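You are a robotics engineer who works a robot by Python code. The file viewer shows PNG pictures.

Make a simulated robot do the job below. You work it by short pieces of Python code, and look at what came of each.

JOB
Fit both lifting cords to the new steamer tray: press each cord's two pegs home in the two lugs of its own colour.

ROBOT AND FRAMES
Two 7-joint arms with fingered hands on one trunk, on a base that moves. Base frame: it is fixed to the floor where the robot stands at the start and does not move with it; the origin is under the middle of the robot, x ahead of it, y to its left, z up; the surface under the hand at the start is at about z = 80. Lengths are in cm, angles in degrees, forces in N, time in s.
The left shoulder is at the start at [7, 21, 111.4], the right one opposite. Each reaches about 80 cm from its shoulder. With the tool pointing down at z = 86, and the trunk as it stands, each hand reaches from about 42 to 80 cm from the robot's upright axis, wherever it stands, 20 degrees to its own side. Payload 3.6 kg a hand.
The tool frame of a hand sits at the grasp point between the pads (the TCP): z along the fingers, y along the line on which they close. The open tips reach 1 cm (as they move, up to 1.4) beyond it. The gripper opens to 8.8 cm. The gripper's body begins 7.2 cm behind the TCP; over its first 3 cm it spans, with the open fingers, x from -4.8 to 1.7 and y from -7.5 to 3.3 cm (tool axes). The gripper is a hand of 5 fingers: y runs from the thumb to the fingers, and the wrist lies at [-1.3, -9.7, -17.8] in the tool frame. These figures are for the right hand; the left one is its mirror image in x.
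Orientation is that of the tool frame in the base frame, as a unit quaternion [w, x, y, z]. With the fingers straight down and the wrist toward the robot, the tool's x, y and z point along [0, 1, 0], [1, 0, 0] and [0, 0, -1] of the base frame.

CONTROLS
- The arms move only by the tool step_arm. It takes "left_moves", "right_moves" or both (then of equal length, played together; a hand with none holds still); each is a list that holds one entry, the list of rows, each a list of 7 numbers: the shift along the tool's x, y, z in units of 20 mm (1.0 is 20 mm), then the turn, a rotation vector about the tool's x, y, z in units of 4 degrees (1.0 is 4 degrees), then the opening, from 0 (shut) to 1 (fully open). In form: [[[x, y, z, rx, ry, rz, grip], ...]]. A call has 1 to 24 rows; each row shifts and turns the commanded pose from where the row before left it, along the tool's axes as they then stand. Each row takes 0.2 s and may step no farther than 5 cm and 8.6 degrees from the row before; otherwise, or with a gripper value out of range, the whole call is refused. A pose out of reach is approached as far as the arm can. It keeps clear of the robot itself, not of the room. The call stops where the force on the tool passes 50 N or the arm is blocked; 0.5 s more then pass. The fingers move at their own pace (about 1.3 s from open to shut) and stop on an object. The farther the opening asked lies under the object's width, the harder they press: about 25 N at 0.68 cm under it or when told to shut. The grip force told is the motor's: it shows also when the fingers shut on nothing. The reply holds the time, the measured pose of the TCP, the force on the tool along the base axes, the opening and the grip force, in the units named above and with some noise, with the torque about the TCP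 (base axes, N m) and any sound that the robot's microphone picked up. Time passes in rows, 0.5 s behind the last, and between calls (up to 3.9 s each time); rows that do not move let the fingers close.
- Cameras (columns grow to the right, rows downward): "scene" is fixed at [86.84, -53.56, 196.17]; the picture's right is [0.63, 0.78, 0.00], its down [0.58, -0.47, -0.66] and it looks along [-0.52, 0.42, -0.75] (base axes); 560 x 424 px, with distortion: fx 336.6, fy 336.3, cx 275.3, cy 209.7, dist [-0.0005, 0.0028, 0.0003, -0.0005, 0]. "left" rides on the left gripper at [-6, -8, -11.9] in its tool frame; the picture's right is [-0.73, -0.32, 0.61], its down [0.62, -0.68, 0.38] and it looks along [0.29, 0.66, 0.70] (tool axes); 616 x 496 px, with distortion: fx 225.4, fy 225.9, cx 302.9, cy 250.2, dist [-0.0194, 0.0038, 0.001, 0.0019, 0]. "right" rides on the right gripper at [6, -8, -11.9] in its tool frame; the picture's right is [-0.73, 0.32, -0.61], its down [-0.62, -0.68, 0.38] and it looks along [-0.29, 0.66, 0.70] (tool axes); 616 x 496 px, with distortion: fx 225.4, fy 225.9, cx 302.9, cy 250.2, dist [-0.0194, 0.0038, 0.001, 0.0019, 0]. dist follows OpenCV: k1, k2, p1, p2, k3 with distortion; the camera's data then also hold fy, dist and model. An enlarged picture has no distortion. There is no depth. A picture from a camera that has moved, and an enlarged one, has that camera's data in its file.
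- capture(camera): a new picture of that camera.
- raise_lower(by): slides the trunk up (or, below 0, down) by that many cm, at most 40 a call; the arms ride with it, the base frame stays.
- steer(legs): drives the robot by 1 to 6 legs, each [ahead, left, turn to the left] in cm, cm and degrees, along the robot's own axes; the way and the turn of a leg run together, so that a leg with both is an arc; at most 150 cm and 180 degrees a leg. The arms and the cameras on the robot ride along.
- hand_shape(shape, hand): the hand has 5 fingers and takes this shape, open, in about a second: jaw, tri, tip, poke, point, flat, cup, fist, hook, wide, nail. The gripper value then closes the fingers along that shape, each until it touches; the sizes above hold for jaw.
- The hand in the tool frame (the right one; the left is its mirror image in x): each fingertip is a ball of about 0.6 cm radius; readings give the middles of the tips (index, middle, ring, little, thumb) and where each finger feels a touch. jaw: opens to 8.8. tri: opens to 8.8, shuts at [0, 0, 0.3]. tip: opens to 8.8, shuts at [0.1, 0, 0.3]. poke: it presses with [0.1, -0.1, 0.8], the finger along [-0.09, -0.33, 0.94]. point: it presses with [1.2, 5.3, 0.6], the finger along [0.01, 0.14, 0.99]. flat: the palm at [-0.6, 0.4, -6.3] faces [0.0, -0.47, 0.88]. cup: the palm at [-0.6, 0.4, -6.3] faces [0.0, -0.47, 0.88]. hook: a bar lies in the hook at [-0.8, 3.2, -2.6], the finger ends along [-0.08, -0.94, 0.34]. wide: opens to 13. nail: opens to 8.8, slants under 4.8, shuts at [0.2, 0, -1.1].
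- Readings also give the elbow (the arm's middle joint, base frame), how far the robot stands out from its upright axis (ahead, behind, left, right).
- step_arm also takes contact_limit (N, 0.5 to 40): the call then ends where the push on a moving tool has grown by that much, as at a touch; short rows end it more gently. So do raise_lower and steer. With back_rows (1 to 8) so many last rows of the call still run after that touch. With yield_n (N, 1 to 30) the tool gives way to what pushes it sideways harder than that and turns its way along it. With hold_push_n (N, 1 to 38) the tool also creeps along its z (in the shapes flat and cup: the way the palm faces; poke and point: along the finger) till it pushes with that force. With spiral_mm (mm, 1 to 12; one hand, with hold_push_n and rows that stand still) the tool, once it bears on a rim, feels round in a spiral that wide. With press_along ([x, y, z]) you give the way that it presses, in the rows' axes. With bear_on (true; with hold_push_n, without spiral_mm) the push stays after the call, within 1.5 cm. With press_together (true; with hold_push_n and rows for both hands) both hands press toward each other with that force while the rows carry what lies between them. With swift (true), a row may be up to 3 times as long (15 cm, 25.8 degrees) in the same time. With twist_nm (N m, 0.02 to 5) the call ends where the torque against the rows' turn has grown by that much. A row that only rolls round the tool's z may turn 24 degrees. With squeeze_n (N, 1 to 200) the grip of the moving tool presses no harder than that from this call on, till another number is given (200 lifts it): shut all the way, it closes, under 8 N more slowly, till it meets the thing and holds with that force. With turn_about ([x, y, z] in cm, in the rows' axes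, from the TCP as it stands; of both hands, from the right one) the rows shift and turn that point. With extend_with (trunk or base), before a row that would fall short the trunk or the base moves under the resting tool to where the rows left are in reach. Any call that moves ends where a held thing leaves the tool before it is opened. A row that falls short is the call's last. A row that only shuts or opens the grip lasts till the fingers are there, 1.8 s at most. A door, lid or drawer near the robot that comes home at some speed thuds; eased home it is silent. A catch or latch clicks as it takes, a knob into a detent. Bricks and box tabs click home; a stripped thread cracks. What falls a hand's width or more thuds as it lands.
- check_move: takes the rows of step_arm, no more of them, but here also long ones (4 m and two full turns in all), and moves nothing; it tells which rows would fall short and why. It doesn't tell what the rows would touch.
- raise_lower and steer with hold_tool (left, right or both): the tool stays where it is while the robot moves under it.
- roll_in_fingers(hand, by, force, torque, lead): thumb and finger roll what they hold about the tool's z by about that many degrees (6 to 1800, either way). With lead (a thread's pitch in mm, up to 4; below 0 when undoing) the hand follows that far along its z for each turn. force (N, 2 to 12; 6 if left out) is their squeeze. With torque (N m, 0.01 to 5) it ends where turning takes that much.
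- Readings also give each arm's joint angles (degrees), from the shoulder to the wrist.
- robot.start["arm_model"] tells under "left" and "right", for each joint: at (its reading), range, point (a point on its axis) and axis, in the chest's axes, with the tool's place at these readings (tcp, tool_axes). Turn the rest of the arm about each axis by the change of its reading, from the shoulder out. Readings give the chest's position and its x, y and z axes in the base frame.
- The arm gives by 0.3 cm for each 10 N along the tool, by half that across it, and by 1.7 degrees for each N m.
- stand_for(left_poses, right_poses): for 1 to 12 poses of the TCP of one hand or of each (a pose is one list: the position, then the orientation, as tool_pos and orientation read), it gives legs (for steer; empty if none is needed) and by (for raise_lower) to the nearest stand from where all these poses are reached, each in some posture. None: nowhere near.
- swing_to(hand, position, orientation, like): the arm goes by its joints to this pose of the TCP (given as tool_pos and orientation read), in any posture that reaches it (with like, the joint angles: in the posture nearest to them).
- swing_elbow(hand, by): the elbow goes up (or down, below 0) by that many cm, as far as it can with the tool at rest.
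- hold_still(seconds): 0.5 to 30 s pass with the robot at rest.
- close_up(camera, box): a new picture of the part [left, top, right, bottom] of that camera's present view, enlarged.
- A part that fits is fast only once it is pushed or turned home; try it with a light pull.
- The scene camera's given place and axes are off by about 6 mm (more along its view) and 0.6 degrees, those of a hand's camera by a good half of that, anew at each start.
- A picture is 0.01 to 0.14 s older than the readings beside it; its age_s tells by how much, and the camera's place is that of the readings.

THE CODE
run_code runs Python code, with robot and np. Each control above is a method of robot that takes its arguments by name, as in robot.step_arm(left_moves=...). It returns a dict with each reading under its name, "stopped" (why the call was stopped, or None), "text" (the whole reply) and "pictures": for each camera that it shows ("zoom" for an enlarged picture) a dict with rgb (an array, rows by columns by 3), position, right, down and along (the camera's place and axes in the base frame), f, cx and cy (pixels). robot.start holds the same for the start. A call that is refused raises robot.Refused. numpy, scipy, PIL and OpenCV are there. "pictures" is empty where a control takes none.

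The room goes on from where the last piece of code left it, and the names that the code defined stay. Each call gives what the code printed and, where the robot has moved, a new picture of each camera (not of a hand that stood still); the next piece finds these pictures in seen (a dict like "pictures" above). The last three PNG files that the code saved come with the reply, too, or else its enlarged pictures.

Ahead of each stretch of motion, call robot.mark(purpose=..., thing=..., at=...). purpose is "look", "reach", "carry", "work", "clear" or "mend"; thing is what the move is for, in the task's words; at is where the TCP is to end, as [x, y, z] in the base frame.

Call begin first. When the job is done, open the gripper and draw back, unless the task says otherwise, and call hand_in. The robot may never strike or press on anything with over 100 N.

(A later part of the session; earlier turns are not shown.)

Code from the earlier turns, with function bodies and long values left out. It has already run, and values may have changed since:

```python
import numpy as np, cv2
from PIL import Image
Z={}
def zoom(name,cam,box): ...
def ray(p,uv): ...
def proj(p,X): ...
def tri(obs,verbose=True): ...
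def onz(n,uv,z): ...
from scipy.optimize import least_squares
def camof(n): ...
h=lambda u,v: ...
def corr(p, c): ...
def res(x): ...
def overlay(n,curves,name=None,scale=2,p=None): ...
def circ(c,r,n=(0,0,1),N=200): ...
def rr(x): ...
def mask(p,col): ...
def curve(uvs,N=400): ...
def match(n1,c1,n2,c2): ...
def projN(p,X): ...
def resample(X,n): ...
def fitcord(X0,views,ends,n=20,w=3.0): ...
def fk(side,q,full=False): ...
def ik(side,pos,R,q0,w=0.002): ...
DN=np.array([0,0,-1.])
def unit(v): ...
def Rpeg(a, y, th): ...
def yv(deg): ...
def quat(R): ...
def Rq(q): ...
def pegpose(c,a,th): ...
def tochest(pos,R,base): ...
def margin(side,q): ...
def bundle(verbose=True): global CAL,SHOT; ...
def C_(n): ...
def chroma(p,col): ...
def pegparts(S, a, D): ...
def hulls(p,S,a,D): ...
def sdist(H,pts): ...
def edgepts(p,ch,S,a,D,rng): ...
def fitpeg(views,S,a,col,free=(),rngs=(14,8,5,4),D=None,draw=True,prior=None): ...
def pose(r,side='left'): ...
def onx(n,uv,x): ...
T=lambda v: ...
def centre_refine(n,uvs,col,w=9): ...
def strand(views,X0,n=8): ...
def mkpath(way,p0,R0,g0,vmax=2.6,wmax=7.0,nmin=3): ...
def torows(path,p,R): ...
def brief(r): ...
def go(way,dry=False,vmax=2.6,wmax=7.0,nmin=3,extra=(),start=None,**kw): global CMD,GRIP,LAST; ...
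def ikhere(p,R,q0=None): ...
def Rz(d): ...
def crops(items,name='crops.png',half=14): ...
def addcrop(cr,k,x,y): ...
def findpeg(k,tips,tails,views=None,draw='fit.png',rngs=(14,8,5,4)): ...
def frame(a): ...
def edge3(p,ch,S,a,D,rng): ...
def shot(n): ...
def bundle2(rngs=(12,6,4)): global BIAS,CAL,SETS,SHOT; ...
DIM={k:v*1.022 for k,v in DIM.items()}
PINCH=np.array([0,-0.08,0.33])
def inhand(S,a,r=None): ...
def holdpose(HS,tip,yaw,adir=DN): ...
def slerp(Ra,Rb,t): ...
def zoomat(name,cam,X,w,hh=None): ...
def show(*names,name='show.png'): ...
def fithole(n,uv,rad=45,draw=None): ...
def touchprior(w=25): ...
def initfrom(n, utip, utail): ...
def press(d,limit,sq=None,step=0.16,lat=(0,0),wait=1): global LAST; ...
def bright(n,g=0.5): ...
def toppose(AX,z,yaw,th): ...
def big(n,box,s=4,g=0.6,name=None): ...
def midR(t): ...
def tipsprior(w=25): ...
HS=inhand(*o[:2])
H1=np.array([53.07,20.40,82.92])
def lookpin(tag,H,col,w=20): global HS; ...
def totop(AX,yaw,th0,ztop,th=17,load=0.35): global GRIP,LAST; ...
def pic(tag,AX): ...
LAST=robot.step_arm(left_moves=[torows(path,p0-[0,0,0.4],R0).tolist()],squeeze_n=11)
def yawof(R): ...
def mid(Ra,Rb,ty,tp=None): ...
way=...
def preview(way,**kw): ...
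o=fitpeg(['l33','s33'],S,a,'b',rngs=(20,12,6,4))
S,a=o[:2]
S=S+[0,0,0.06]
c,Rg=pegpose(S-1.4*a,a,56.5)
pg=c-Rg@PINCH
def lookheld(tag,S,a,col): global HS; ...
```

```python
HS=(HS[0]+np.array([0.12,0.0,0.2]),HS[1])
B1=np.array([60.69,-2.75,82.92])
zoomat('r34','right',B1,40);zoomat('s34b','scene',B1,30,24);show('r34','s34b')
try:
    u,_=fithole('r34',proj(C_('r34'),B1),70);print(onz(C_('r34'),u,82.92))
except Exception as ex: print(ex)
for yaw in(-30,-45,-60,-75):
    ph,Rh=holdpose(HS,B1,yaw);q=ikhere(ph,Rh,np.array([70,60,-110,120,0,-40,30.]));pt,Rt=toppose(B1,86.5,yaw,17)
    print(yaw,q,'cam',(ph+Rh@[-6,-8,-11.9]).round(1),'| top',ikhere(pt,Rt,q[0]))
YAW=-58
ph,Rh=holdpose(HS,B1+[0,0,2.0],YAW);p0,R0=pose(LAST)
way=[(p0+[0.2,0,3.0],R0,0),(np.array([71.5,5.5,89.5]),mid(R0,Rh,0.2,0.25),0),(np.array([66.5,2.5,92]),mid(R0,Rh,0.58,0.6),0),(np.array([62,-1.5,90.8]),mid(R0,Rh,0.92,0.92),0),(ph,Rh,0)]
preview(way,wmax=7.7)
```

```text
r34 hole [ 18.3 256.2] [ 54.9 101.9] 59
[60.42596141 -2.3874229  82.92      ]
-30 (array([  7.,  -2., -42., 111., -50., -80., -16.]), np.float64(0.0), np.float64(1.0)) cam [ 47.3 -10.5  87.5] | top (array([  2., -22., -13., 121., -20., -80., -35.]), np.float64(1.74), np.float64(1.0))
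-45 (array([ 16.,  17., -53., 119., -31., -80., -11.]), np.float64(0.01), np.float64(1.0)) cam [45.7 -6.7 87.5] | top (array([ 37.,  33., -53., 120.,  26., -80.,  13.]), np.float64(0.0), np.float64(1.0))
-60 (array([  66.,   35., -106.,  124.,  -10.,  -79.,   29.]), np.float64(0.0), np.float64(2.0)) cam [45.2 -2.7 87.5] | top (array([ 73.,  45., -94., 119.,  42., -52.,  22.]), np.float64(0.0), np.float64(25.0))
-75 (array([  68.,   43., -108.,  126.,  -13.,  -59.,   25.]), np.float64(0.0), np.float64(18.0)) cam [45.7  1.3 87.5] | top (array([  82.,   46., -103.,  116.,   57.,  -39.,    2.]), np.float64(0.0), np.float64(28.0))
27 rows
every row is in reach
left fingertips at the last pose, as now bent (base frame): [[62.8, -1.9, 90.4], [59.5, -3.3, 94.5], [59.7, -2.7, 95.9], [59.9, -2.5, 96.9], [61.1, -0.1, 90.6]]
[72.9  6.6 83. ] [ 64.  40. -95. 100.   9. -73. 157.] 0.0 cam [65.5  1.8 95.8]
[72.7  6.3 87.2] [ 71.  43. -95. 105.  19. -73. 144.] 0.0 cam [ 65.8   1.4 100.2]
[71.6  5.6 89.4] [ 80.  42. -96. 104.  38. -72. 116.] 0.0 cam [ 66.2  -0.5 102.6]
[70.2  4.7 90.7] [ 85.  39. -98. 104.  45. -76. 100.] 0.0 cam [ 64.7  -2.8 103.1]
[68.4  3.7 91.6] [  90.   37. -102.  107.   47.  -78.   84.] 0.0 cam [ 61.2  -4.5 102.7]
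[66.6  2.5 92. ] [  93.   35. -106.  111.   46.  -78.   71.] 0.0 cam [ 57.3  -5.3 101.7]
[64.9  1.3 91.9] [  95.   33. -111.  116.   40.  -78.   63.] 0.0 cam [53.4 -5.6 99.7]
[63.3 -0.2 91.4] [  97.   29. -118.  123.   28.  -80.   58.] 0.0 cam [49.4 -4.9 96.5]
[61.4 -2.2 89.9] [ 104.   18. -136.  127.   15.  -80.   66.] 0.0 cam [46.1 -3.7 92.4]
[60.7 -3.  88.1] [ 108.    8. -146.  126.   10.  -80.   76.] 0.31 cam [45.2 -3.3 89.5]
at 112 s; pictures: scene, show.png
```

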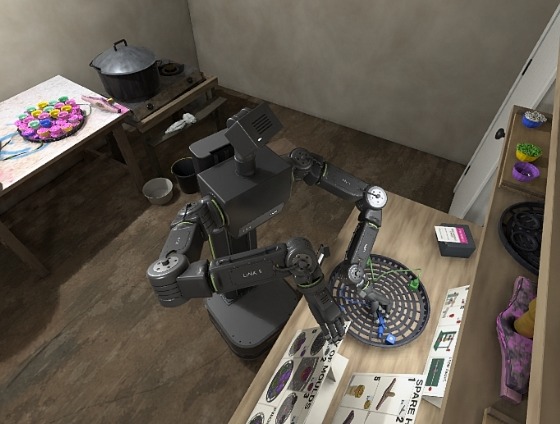

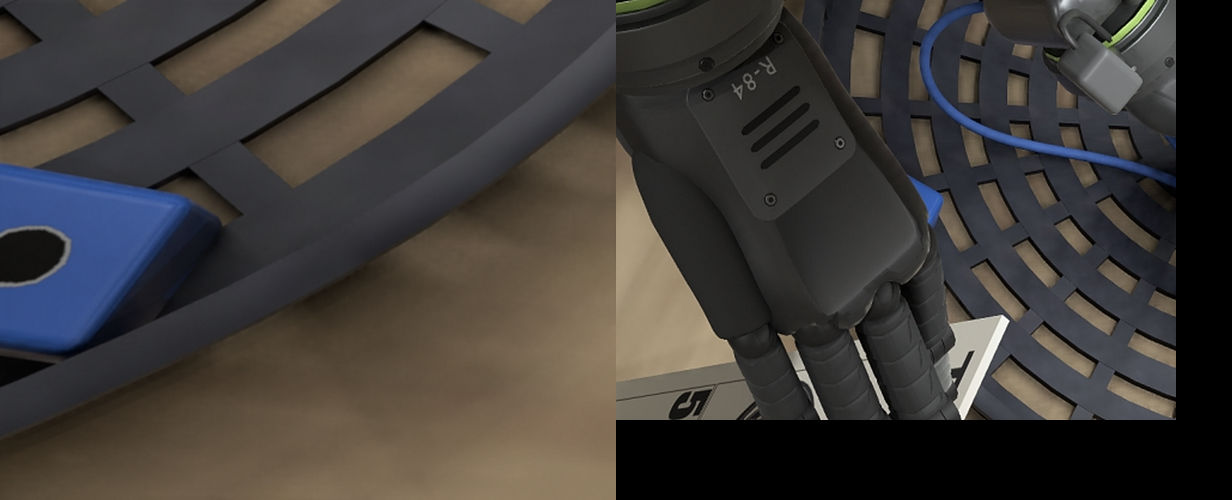

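```python
B1=np.array([60.43,-2.39,82.92]);YAW=-78
ph,Rh=holdpose(HS,B1+[0,0,2.0],YAW);p0,R0=pose(LAST)
robot.mark(purpose='carry',thing='blue peg',at=ph.round(1).tolist())
r=go([(p0+[0.2,0,2.6],R0,0),(np.array([72.2,5.8,89.0]),mid(R0,Rh,0.17,0.2),0)],vmax=2.0,wmax=6.5,squeeze_n=11)
zoomat('l35','left',[73,5,85],110);zoomat('s35','scene',[72,5,85],50,40);zoomat('r35','right',[73,5,84],70);show('l35','s35','r35')
```

```text
stopped: None | t 114.3 | pos [72.05, 5.78, 88.9] | F [0.1, -0.4, -1.1] T [0.01, 0.03, 0.04] | w 0.62 gf 6.4 | q [80.8, 44.6, -98.1, 105.4, 35.9, -67.5, 119.7] | chest z 115.81
    left_fingertips: [[-0.12, 1.08, 0.39], [0.7, -0.18, -4.91], [2.11, -0.43, -5.4], [3.09, -0.44, -5.88], [0.1, -1.39, 0.28]]
    left_touch: [[-0.16, 0.58, 0.32], -, -, -, [0.01, -0.94, 0.17]]
    left joints allow a turn about the tool's z of: [180.0, -120.0]
err [-0.15 -0.02 -0.1 ] [ 0.  -0.1  0.2]
at 115 s; pictures: scene, left, show.png
```

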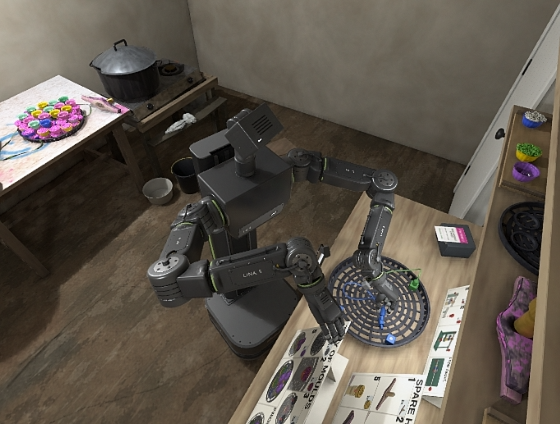

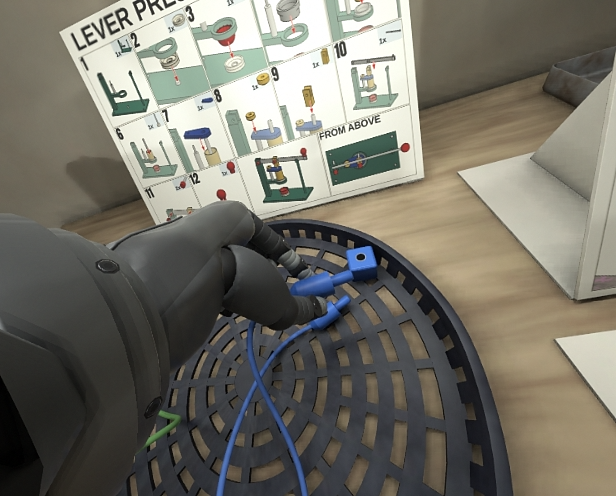

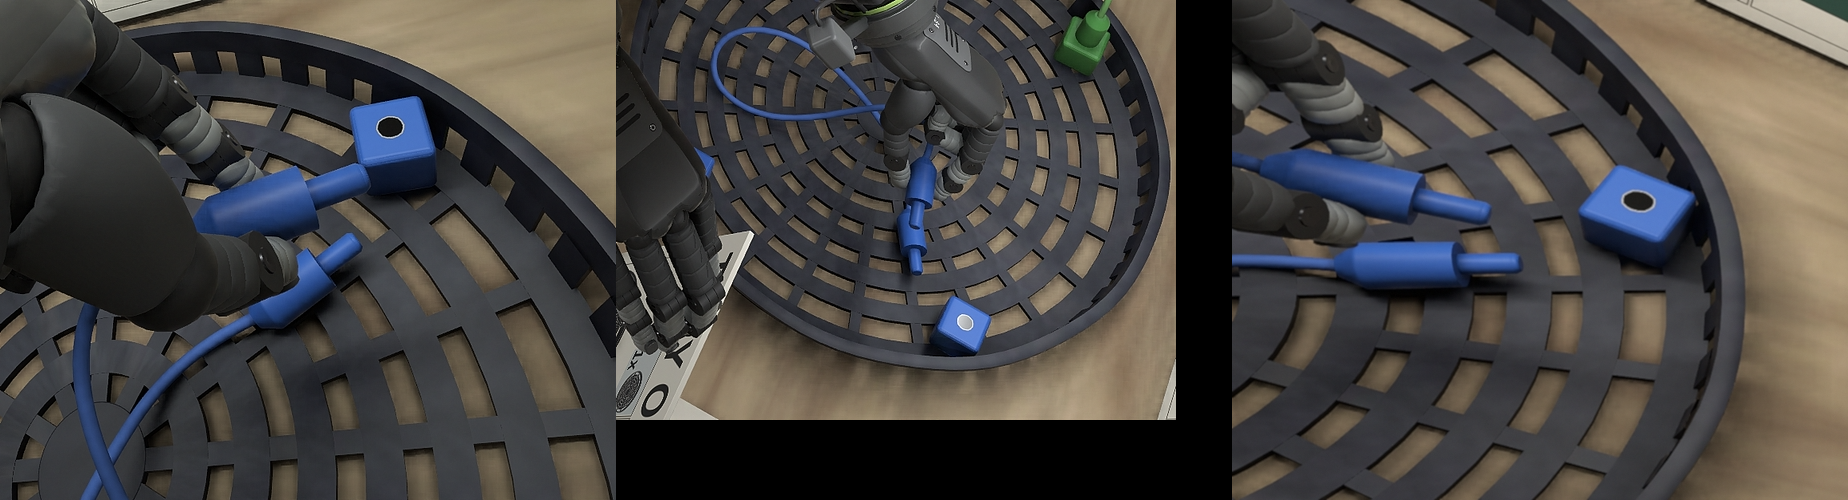

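```python
way=[(np.array([66.5,2.5,91.8]),mid(R0,Rh,0.58,0.56),0),(np.array([61.8,-1.3,90.6]),mid(R0,Rh,0.93,0.92),0),(ph,Rh,0)]
print(len(mkpath(way,*pose(LAST),0,2.6,7.9)))
r=go(way,wmax=7.9)
zoomat('l36','left',B1+[0,0,2.5],70);zoomat('r36','right',B1+[0,0,1.5],45);zoom('s36','scene',[325,245,445,360]);show('l36','r36','s36')
```

```text
22
stopped: None | t 119.5 | pos [60.23, -2.56, 88.13] | F [0.8, 0.0, -0.5] T [-0.01, 0.02, 0.01] | w 0.64 gf 6.1 | q [86.1, 41.6, -124.9, 130.4, -12.9, -59.3, 37.2] | chest z 116.03
    left_fingertips: [[-0.1, 0.91, 0.42], [0.7, -0.18, -4.91], [2.11, -0.43, -5.4], [3.09, -0.44, -5.88], [-0.02, -1.39, 0.34]]
    left_touch: [[-0.27, 0.54, 0.27], -, -, -, [-0.1, -0.96, 0.21]]
    left joints allow a turn about the tool's z of: [160.0, -140.0]
err [-0.08  0.1   0.03] [0.  0.1 0.1]
s36 (420, 560, 3) 1228.4 -120.8 -128.9
at 120 s; pictures: scene, left, s36.png, show.png
```

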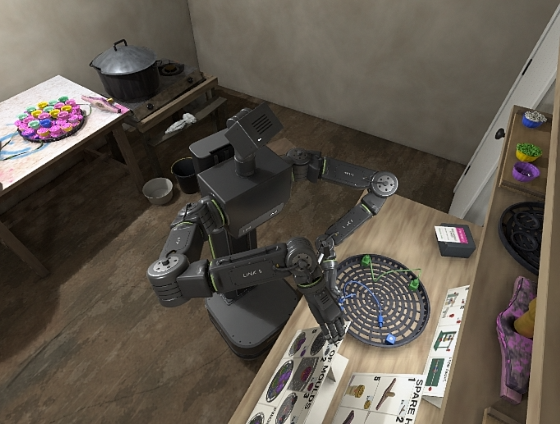

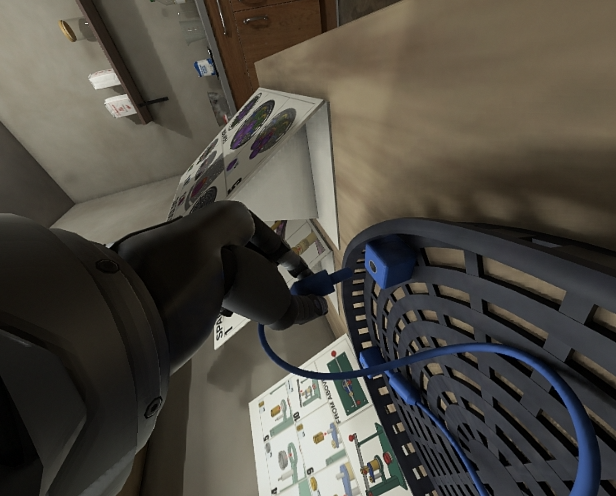

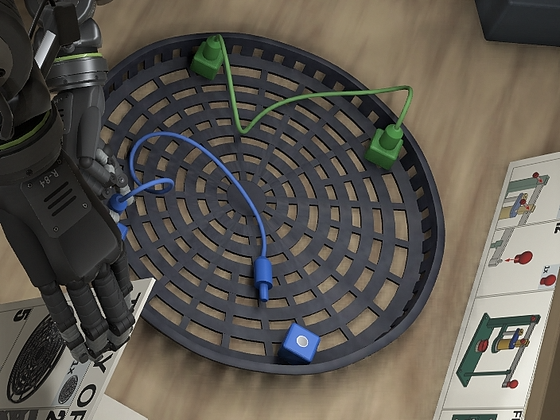

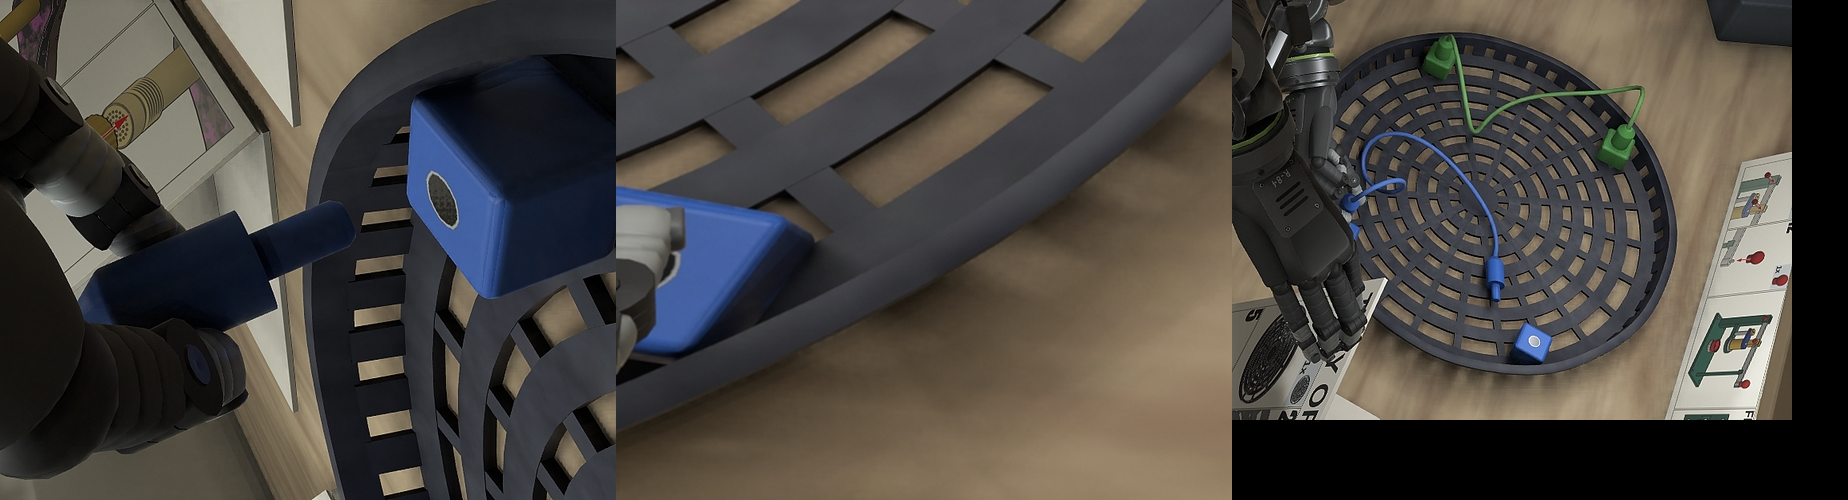

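```python
_sd=sdist
def fitpeg(views,S,a,col,rngs=(14,8,5,4),draw=True,prior=None):
    D=DIM;bias=1.1 if col=='b' else 0.28
    ps=[C_(n) for n in views];chs=[chroma(p,col) for p in ps];S=np.array(S,float);a=unit(a)
    for rng in rngs:
        E=[edgepts(p,ch,S,a,D,rng) for p,ch in zip(ps,chs)]
        u=unit(np.cross(a,[0.3,0.2,1]));v=np.cross(a,u)
        un=lambda x:(S+x[:3],unit(a+x[3]*u+x[4]*v))
        def r(x):
            S2,a2=un(x);o=[sdist(hulls(p,S2,a2,D),e)-bias for p,e in zip(ps,E) if len(e)]+[x*0.5]
            if prior is not None: o.append(prior(S2,a2))
            return np.concatenate(o)
        s=least_squares(lambda x:r(x-1),np.ones(5),loss='cauchy',f_scale=1.2,diff_step=2e-3);S,a=un(s.x-1)
    if draw:
        tiles=[]
        for p,e in zip(ps,E):
            im=(255*(p['rgb']/255.)**0.75).astype(np.uint8)
            for h_ in hulls(p,S,a,D): cv2.polylines(im,[np.round(h_*16).astype(np.int32)],True,(255,0,0),1,cv2.LINE_AA,4)
            for q in e: cv2.circle(im,(int(round(q[0])),int(round(q[1]))),1,(255,255,0),-1)
            t=np.zeros((500,616,3),np.uint8);t[:im.shape[0],:im.shape[1]]=im;tiles.append(t)
        Image.fromarray(np.hstack(tiles)).save(draw if isinstance(draw,str) else 'fit.png')
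    return S,a,D,[len(e) for e in E],float(np.median(np.abs(s.fun)))
ul,el=fithole('l36',(442,200));ur,_=fithole('r34',(20,256),70)
H3,e=tri([(C_('l36'),ul),(C_('r34'),ur)]);Hz=onz(C_('l36'),ul,82.89);print(H3,e,Hz)
def ringdist(n,el,H):
    # distance at which a 1.055 cm ring gives the seen long axis
    p=C_(n);uv=projN(p,circ(H,0.5275)).astype(np.float32);e2=cv2.fitEllipse(uv);return max(e2[1])/max(el[1])*np.linalg.norm(H-p['position'])-np.linalg.norm(H-p['position'])
print('ring says farther by',ringdist('l36',el,H3),'(check on G1:',ringdist('l26',fithole('l26',(449,165))[1],H1),')')
p0,R0=pose(LAST);tp_=tipsprior(20)
o=fitpeg(['l36'],p0+R0@HS[0],R0@HS[1],'b',rngs=(22,14,8,5,4),prior=lambda S,a:np.tile(tp_(S,a),4));HS=inhand(*o[:2]);print(o[0]+DIM['lp']*o[1],o[1],o[3:])
```

```text
l36 hole [442.2 199.7] [22.5 57.6] 72
r34 hole [ 19.6 256. ] [54.8 98.8] 57
[60.42093176 -2.44914088 82.98270077] [0.04, 0.04] [60.5985298  -2.54831321 82.89      ]
l26 hole [448.1 165.7] [24.  57.6] 72
ring says farther by 1.8816502142511453 (check on G1: 1.6539786952484974 )
in hand: S [-1.5  -0.07  0.87] a [-0.913 -0.028  0.407] theta 66.0 pinch behind shoulder 1.51 off axis [ 0.06 -0.21  0.12]
[59.88373269 -2.52885704 84.84875241] [-0.1590864  -0.00809749 -0.98723146] ([65], 0.5335255446001672)
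at 120 s; pictures: fit.png
```

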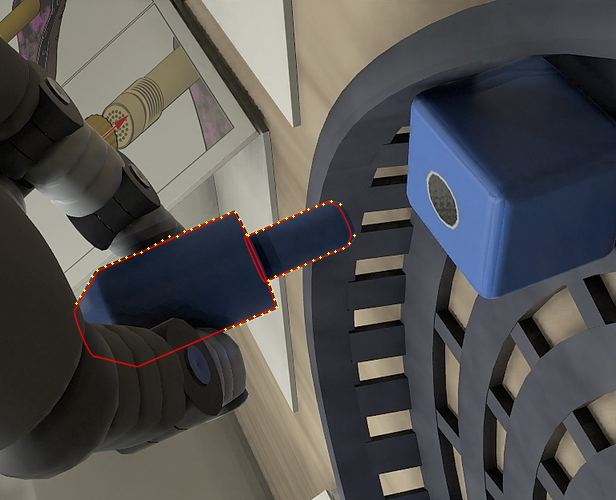

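```python
H3=np.array([60.55,-2.52,82.92])
hd=yv(YAW+90)
pa,Ra=holdpose(HS,H3+[0,0,0.45],YAW,unit(DN-0.06*hd));print(ikhere(pa,Ra),'cam',pa+Ra@[-6,-8,-11.9])
r=go([(pa,Ra,0)],vmax=0.8,wmax=3)
tip,ad=lookpin('37',H3,'b')
zoomat('r37','right',H3+[0,0,1.5],45);p0,R0=pose(LAST)
S_=tip-DIM['lp']*ad
overlay('r37',[(circ(S_,0.83,ad),(255,255,0)),(circ(tip,0.39,ad),(255,0,0)),(circ(H3,0.5),(0,255,255))],scale=1)
```

```text
(array([  81.,   41., -126.,  127.,  -24.,  -62.,   39.]), np.float64(0.0), np.float64(17.0)) cam [45.85641397  2.49434577 86.60921743]
stopped: None | t 120.9 | pos [60.72, -2.56, 86.53] | F [-0.5, 0.2, -0.2] T [-0.03, 0.02, 0.03] | w 0.69 gf 6.7 | q [80.3, 40.8, -125.2, 127.1, -23.7, -62.0, 38.7] | chest z 116.02
    left_fingertips: [[-0.18, 0.87, 0.4], [0.7, -0.18, -4.91], [2.12, -0.44, -5.47], [3.09, -0.44, -5.88], [-0.09, -1.54, 0.34]]
    left_touch: [[-0.18, 0.5, 0.34], -, -, -, [0.02, -1.15, 0.2]]
    left joints allow a turn about the tool's z of: [160.0, -140.0]
err [ 0.16 -0.02 -0.14] [-0.   0.  -0.2]
in hand: S [-1.5  -0.2   0.78] a [-0.932 -0.042  0.36 ] theta 68.9 pinch behind shoulder 1.41 off axis [ 0.05 -0.2   0.1 ]
tip [60.52 -2.43 83.28] dir [-0.112 -0.009 -0.994] ([63], 0.5761778850518146) tip-hole [-0.03  0.09  0.36]
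l37 hole [429.  195.8] [27.6 86.2] 41
hole ray misses H by [-0.02 -0.1   0.06]
at 124 s; pictures: scene, left, fit.png, ov_s37.png, ov_r37.png
```

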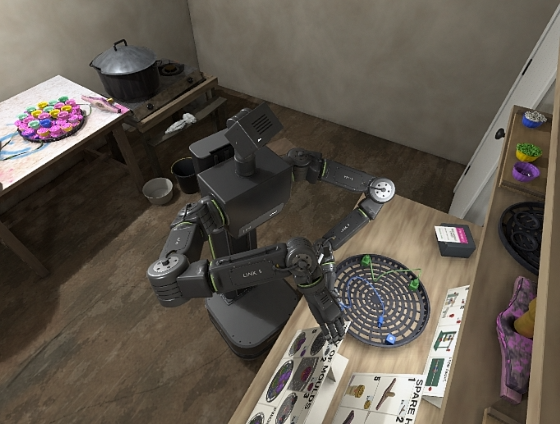

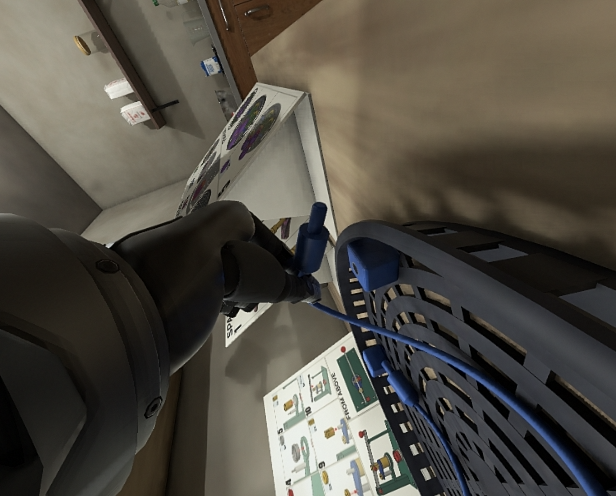

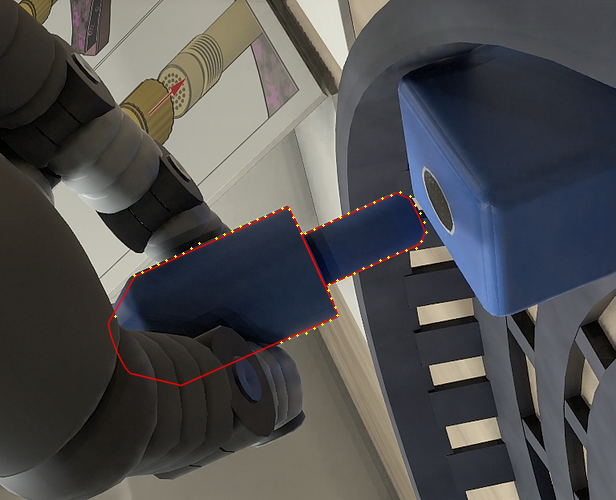

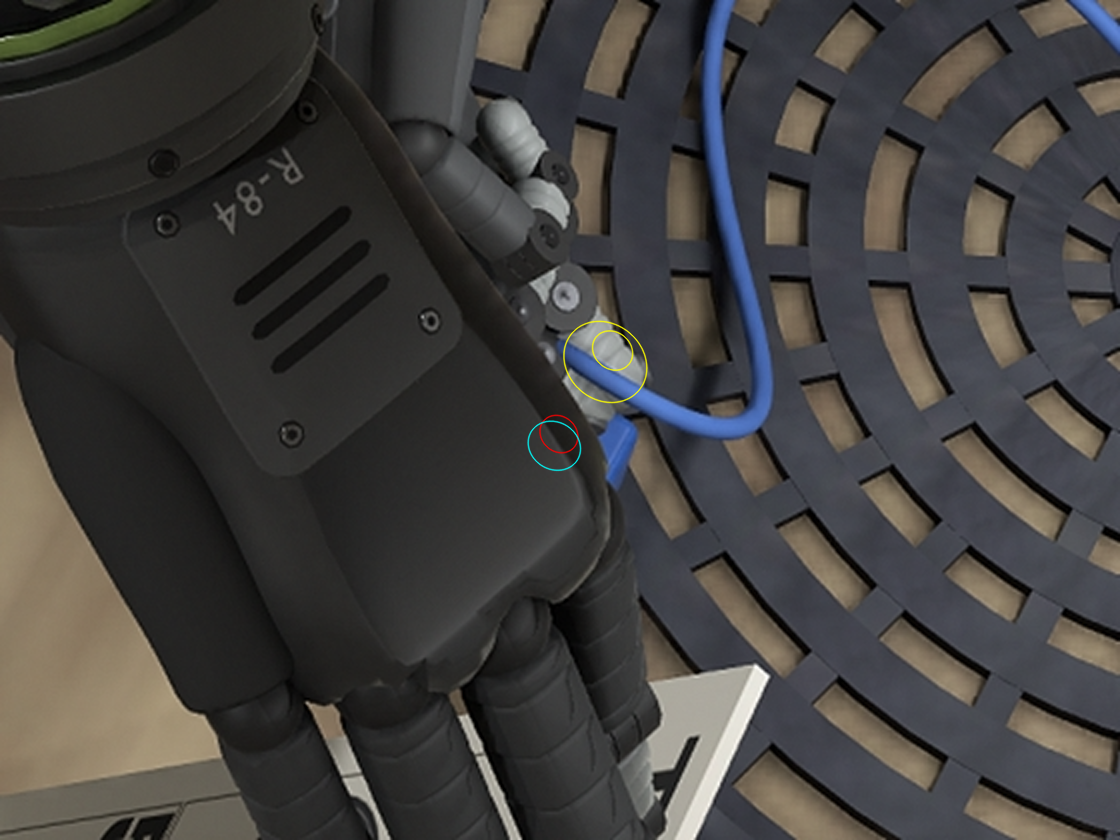

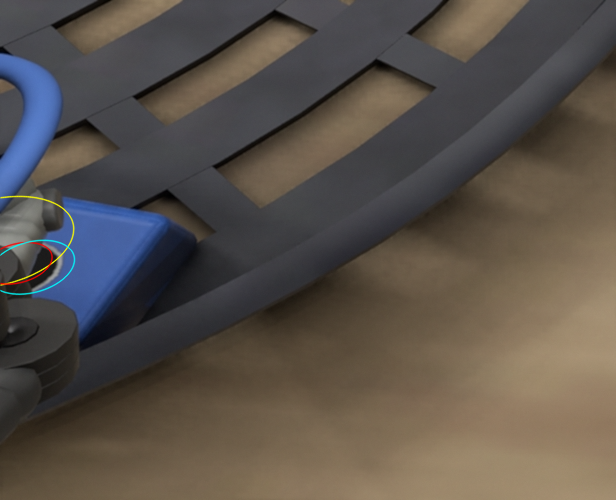

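```python
zoom('l38','left',[235,190,385,340]);Image.fromarray(bright('l38',0.55)).resize((1232,1000),Image.BICUBIC).save('show.png')
zoom('s38','scene',[325,255,405,335])
zoom('r38','right',[0,250,110,360])
```

```text
l38 (500, 616, 3) 750.5 284.8 200.9
s38 (420, 560, 3) 1764.6 -190.7 -237.6
r38 (500, 616, 3) 998.8 1422.5 2.9
at 124 s; pictures: show.png, s38.png, r38.png
```

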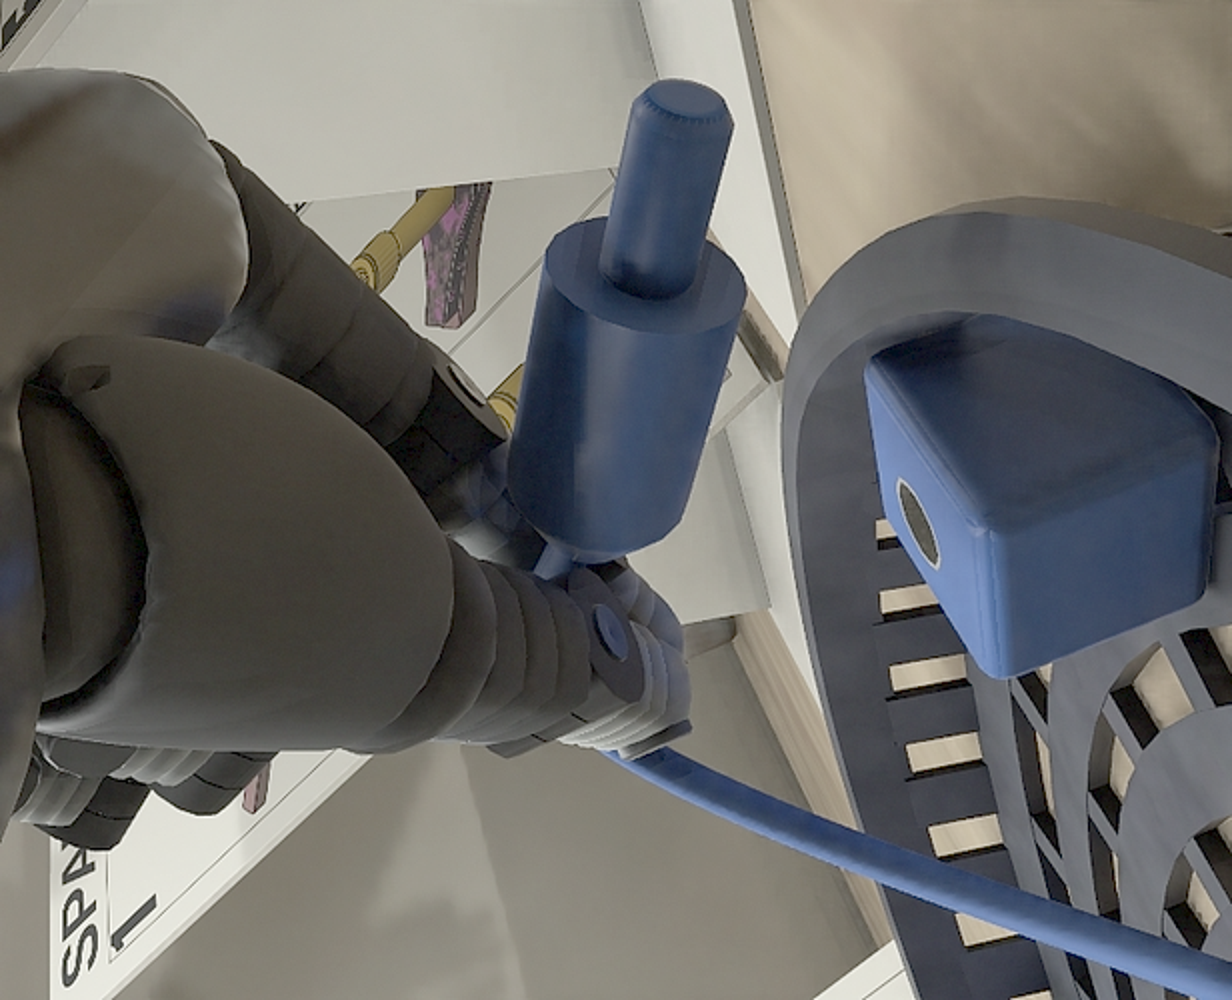

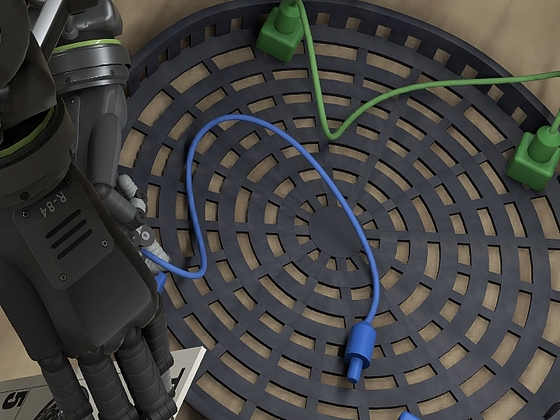

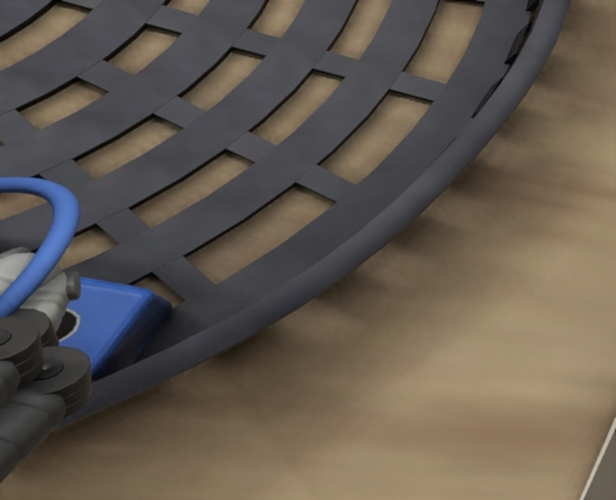

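```python
p0,R0=pose(LAST)
Ru=Rpeg(yv(12-90),yv(12),72)
pe=np.array([64.6,5.0,87.5])
robot.mark(purpose='mend',thing='blue peg',at=[64.6,5.5,82.6])
way=[(p0+[0.6,0.8,2.5],mid(R0,Ru,0.12,0.2),0),(np.array([63.3,2.5,90.0]),mid(R0,Ru,0.6,0.68),0),(pe,Ru,0)]
print(ikhere(pe,Ru))
r=go(way,wmax=7)
zoomat('l39','left',pe-[0,2,2],90);zoom('s39','scene',[335,260,415,335]);zoomat('r39','right',pe-[0,2,2],60);show('l39','s39','r39')
```

```text
(array([ 76.,  54., -97., 118.,  35., -59.,  99.]), np.float64(0.0), np.float64(22.0))
stopped: None | t 128.6 | pos [64.73, 5.08, 87.66] | F [0.0, -0.6, 0.6] T [0.0, 0.01, 0.01] | w 0.02 gf 11.3 | q [76.9, 54.2, -97.6, 118.7, 34.7, -59.2, 99.7] | chest z 116.16
    left_fingertips: [[-0.14, 0.23, 0.32], [0.68, -0.26, -4.75], [2.12, -0.44, -5.47], [3.09, -0.44, -5.88], [0.07, -0.28, 0.31]]
    left joints allow a turn about the tool's z of: [60.0, -130.0]
err [0.13 0.08 0.16] [ 0.1 -0.3 -0.1]
s39 (420, 560, 3) 1882.2 -278.0 -281.5
at 129 s; pictures: scene, left, s39.png, show.png
```

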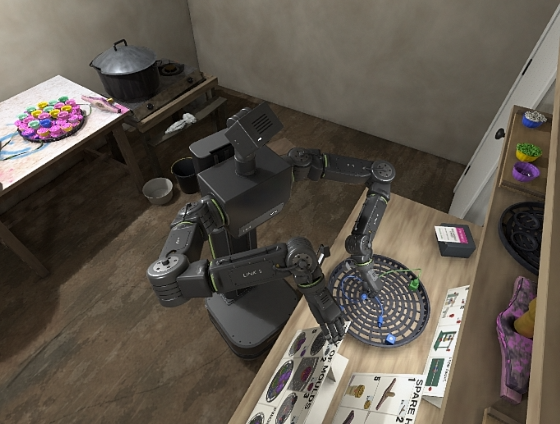

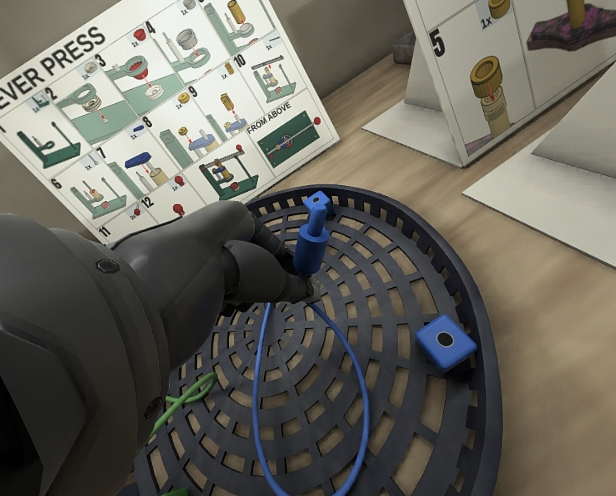

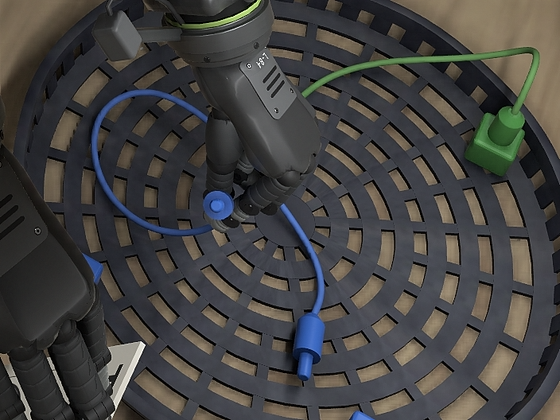

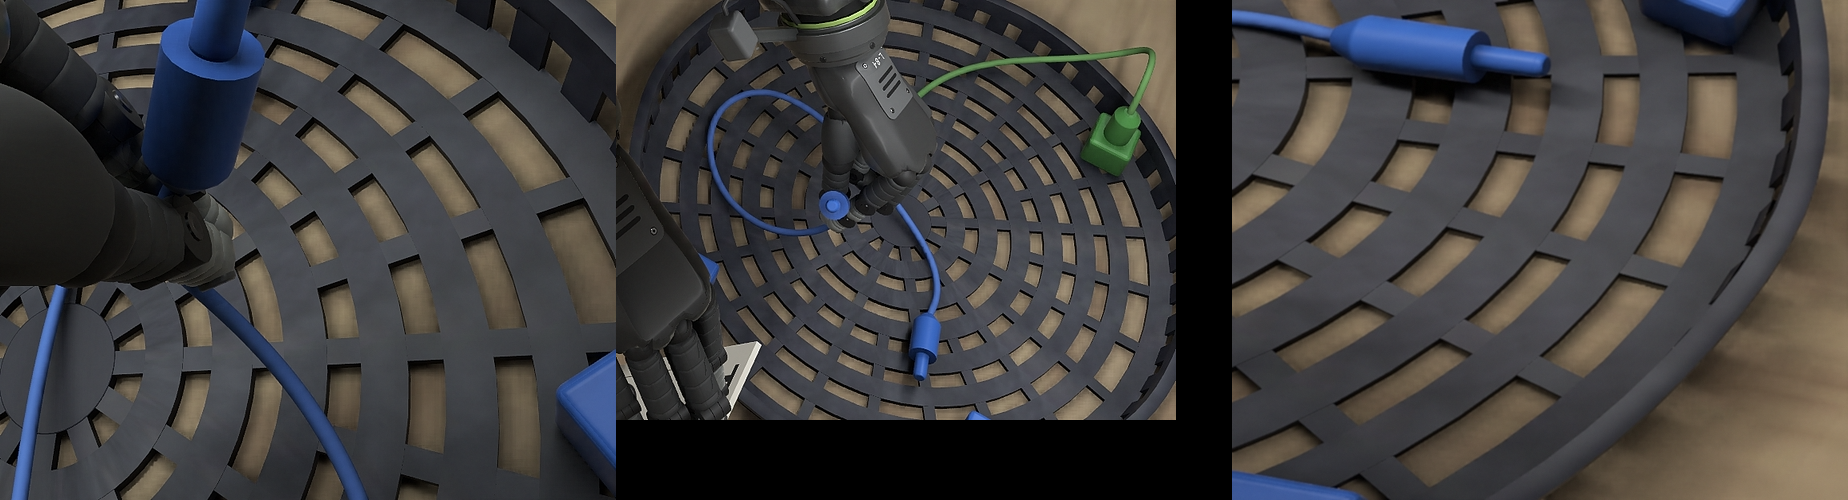

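```python
Z['left39']=robot.capture(camera='left')['pictures']['left']
tp,e=tri([(C_('left39'),(319,209)),(C_('s39'),(217,204))]);print(tp,e)
tl,e=tri([(C_('l39'),(180,180)),(C_('s39'),(221,208))]);print(tl,e)
a_=unit(tp-tl);o=fitpeg(['l39','s39'],tp-1.57*a_,a_,'b',rngs=(20,12,6));print(o[0],o[1]);p0,R0=pose(LAST);print('tool',((o[0]-3*o[1]-p0)@R0).round(2),(o[1]@R0).round(2))
HP=((o[0]-p0)@R0,o[1]@R0)
findpeg('bB',[('s39',(304,378)),('r39',(315,64))],[('s39',(315,313)),('r39',(103,37))],draw=False)
cl=centre_refine('left39',[(318,308),(340,335),(358,370),(366,410),(361,455),(343,490)],'b',4)
cs=centre_refine('s39',[(208,229),(178,233),(145,224),(115,200),(98,165),(96,130)],'b',5)
print(match('left39',cl[::8],'s39',cs[::8])[::25].round(1))
def bestq(p,R,dz=0):
    cp=np.array(LAST['chest position'])+[0,0,dz];best=None
    for q0 in([66,53,-97,96,15,-49,139.],[18,33,-31,115,-3,-79,108.]):
        q,e=ik('left',p-cp,R,np.array(q0),w=0.001);m=margin('left',q).min()
        if best is None or (round(e,1),-m)<best[0]: best=((round(e,1),-m),q)
    return best[0][0],round(-best[0][1]),best[1].round(0)
for c in([67,2.5,81.3],[62,5,81.3],[57,6,81.3]):
    for hdg in(-75,-50,-30,-10,10):
        print(c,hdg,bestq(*pegpose(c,yv(hdg),51)))
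```

```text
[65.31590862  2.21101959 93.50097449] [0.06, 0.06]
[64.79703173  4.54218656 89.37923998] [0.03, 0.03]
[65.06762789  2.88671038 92.2551595 ] [ 0.13947806 -0.51019466  0.84867384]
tool [-1.23 -0.2  -1.76] [-0.76  0.04 -0.64]
bB hand [74.06  4.02 81.58] [71.69  8.08 80.99] [0.02, 0.02] [0.1, 0.1] | fit S [73.16  5.3  81.52] a [ 0.488 -0.859  0.156] tip [73.94  3.92 81.77] tail [71.7   7.87 81.05] ([76, 85], 0.4917076437805298)
[[64.1  5.2 84.6]
 [63.   4.6 83.1]
 [61.4  4.  82.1]
 [59.7  3.9 81.2]
 [58.   3.9 81.1]
 [56.4  4.3 81.6]
 [55.1  5.  82.3]]
[67, 2.5, 81.3] -75 (np.float64(0.0), 39, array([  67.,   51., -102.,  105.,   10.,  -34.,  129.]))
[67, 2.5, 81.3] -50 (np.float64(0.0), 16, array([ 61.,  45., -97., 110.,   5., -65., 147.]))
[67, 2.5, 81.3] -30 (np.float64(0.0), 1, array([ 13.,  15., -35., 108., -23., -80., 109.]))
[67, 2.5, 81.3] -10 (np.float64(0.0), 1, array([  7., -11., -19., 100., -51., -80., 107.]))
[67, 2.5, 81.3] 10 (np.float64(1.7), 1, array([  9., -22., -13.,  90., -68., -80., 122.]))
[62, 5, 81.3] -75 (np.float64(0.0), 29, array([  63.,   60., -101.,  115.,    3.,  -36.,  131.]))
[62, 5, 81.3] -50 (np.float64(0.0), 15, array([  8.,  37., -38., 121.,  -4., -66., 106.]))
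[62, 5, 81.3] -30 (np.float64(0.0), 1, array([  2.,  18., -31., 119., -25., -80., 107.]))
[62, 5, 81.3] -10 (np.float64(0.0), 1, array([ -3.,  -9., -19., 112., -51., -80., 104.]))
[62, 5, 81.3] 10 (np.float64(1.2), 1, array([ -1., -22., -14., 103., -69., -80., 117.]))
[57, 6, 81.3] -75 (np.float64(0.0), 20, array([  58.,   66., -102.,  124.,   -4.,  -39.,  135.]))
[57, 6, 81.3] -50 (np.float64(0.0), 14, array([ -0.,  43., -37., 129.,  -9., -67., 110.]))
[57, 6, 81.3] -30 (np.float64(0.0), 1, array([ -7.,  20., -29., 128., -28., -80., 107.]))
[57, 6, 81.3] -10 (np.float64(0.0), 1, array([-12.,  -7., -21., 121., -52., -80., 104.]))
[57, 6, 81.3] 10 (np.float64(0.8), 1, array([-11., -22., -16., 113., -71., -80., 116.]))
at 129 s; pictures: fit.png
```

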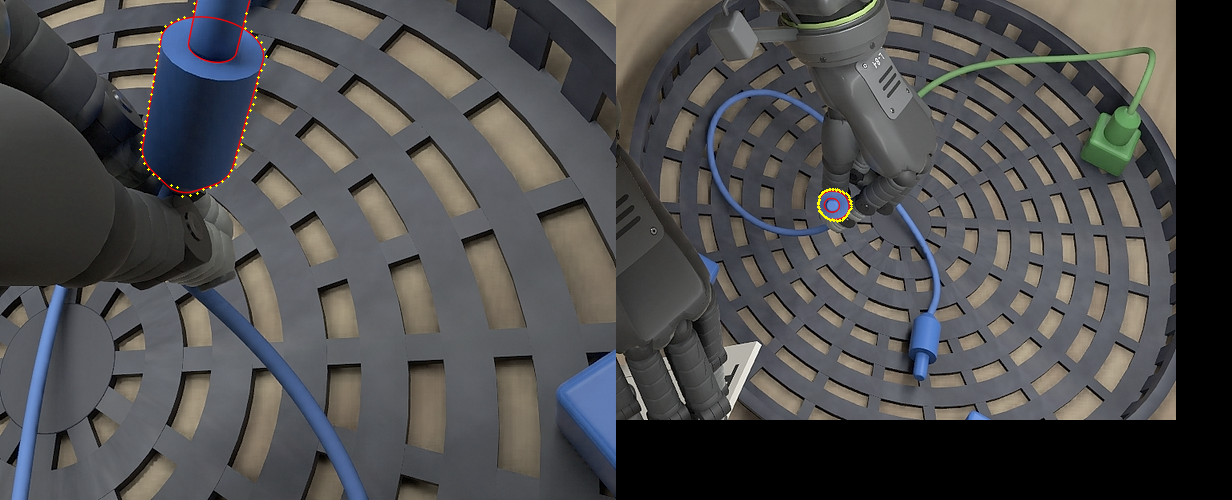

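```python
p0,R0=pose(LAST)
for tau in(10,20,28):
    for yaw in(10,20):
        Rl=Rpeg(DN,yv(yaw),tau);pl=np.array([61.3,6.8,81.75]);print(tau,yaw,ikhere(pl,Rl),'peg centre',(pl+Rl@(HP[0]-1.2*HP[1])).round(1),'dir',(Rl@HP[1]).round(2),'cam',(pl+Rl@[-6,-8,-11.9]).round(1))
Rl=Rpeg(DN,yv(14),14)
way=[(np.array([60.0,10.0,89.5]),mid(R0,Rl,0.5),0),(np.array([60.3,8.8,85.0]),mid(R0,Rl,0.9),0),(pl,Rl,0)]
preview(way,vmax=1.8)
```

```text
10 10 (array([  82.,   40., -113.,  115.,   34.,  -80.,   98.]), np.float64(0.0), np.float64(1.0)) peg centre [61.7  3.7 84.2] dir [ 0.19 -0.84  0.5 ] cam [54.8 -2.4 92.4]
10 20 (array([  91.,   33., -124.,  113.,   43.,  -80.,  112.]), np.float64(0.0), np.float64(1.0)) peg centre [62.2  3.9 84.2] dir [ 0.33 -0.8   0.5 ] cam [56.5 -3.4 92.4]
20 10 (array([  95.,   27., -130.,  111.,   44.,  -80.,  104.]), np.float64(0.0), np.float64(1.0)) peg centre [61.8  3.4 83.6] dir [ 0.2  -0.92  0.34] cam [55.1 -4.1 90.9]
20 20 (array([  98.,   21., -134.,  108.,   54.,  -80.,  113.]), np.float64(0.0), np.float64(1.0)) peg centre [62.3  3.5 83.6] dir [ 0.36 -0.87  0.34] cam [57.1 -5.1 90.9]
28 10 (array([  99.,   17., -138.,  108.,   52.,  -80.,  106.]), np.float64(0.0), np.float64(1.0)) peg centre [61.8  3.2 83.1] dir [ 0.21 -0.96  0.21] cam [55.3 -5.3 89.4]
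28 20 (array([ 101.,   12., -139.,  103.,   62.,  -80.,  111.]), np.float64(0.0), np.float64(1.0)) peg centre [62.4  3.3 83.1] dir [ 0.37 -0.91  0.21] cam [57.5 -6.2 89.4]
12 rows
every row is in reach
left fingertips at the last pose, as now bent (base frame): [[61.4, 6.7, 81.4], [61.1, 6.2, 86.5], [60.6, 7.3, 87.6], [60.4, 8.2, 88.2], [60.8, 6.8, 81.4]]
[63.8  6.1 88.2] [ 78.  56. -98. 120.  36. -61.  98.] 0.0 cam [ 56.5   2.  101.3]
[60.4  9.6 89.5] [  81.   60. -100.  128.   38.  -72.   94.] 0.0 cam [ 53.6   3.4 101.9]
[60.1  9.5 87.4] [  91.   49. -114.  124.   39.  -80.   99.] 0.0 cam [54.   0.6 98.6]
[60.8  7.7 83. ] [  93.   35. -125.  116.   41.  -80.  106.] 0.0 cam [55.1 -2.6 93.2]
[61.3  6.8 81.8] [  91.   32. -125.  113.   41.  -80.  106.] 0.0 cam [55.6 -3.6 91.8]
at 129 s; pictures: scene
```

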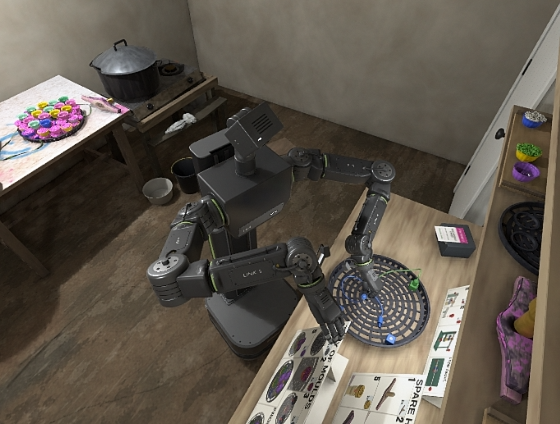

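```python
Rl=Rpeg(DN,yv(6),22);pl=np.array([62.0,8.4,81.95])
way=[(np.array([60.8,11.0,89.0]),mid(R0,Rl,0.45),0),(np.array([61.1,10.2,85.0]),mid(R0,Rl,0.85),0),(pl,Rl,0)]
chk=robot.check_move(left_moves=[torows(mkpath(way,p0,R0,0,1.8,6),p0,R0).tolist()])['text'];print(chk)
if 'every row is in reach' in chk:
    robot.mark(purpose='mend',thing='blue peg',at=pl.tolist())
    r=go(way,vmax=1.8,wmax=6)
    zoomat('l40','left',pl-[0,2,0],110);zoom('s40','scene',[325,245,415,335]);show('l40','s40')
```

```text
every row is in reach
left fingertips at the last pose, as now bent (base frame): [[62.0, 8.3, 81.5], [61.7, 7.2, 86.6], [61.4, 8.2, 87.8], [61.4, 9.0, 88.5], [61.5, 8.5, 81.7]]
stopped: None | t 131.6 | pos [61.8, 8.16, 81.9] | F [1.6, 0.3, 0.6] T [0.0, -0.04, -0.03] | w 0.02 gf 10.6 | q [93.8, 31.4, -128.0, 113.1, 39.9, -80.2, 98.0] | chest z 115.84
    left_fingertips: [[-0.14, 0.23, 0.32], [0.74, -0.2, -4.89], [2.12, -0.44, -5.47], [3.09, -0.44, -5.88], [0.1, -0.18, 0.26]]
    left joints allow a turn about the tool's z of: [60.0, -30.0]
err [-0.2  -0.24 -0.05] [-0.4  0.   0. ]
s40 (420, 560, 3) 1568.6 -161.7 -164.6
at 132 s; pictures: scene, left, s40.png, show.png
```

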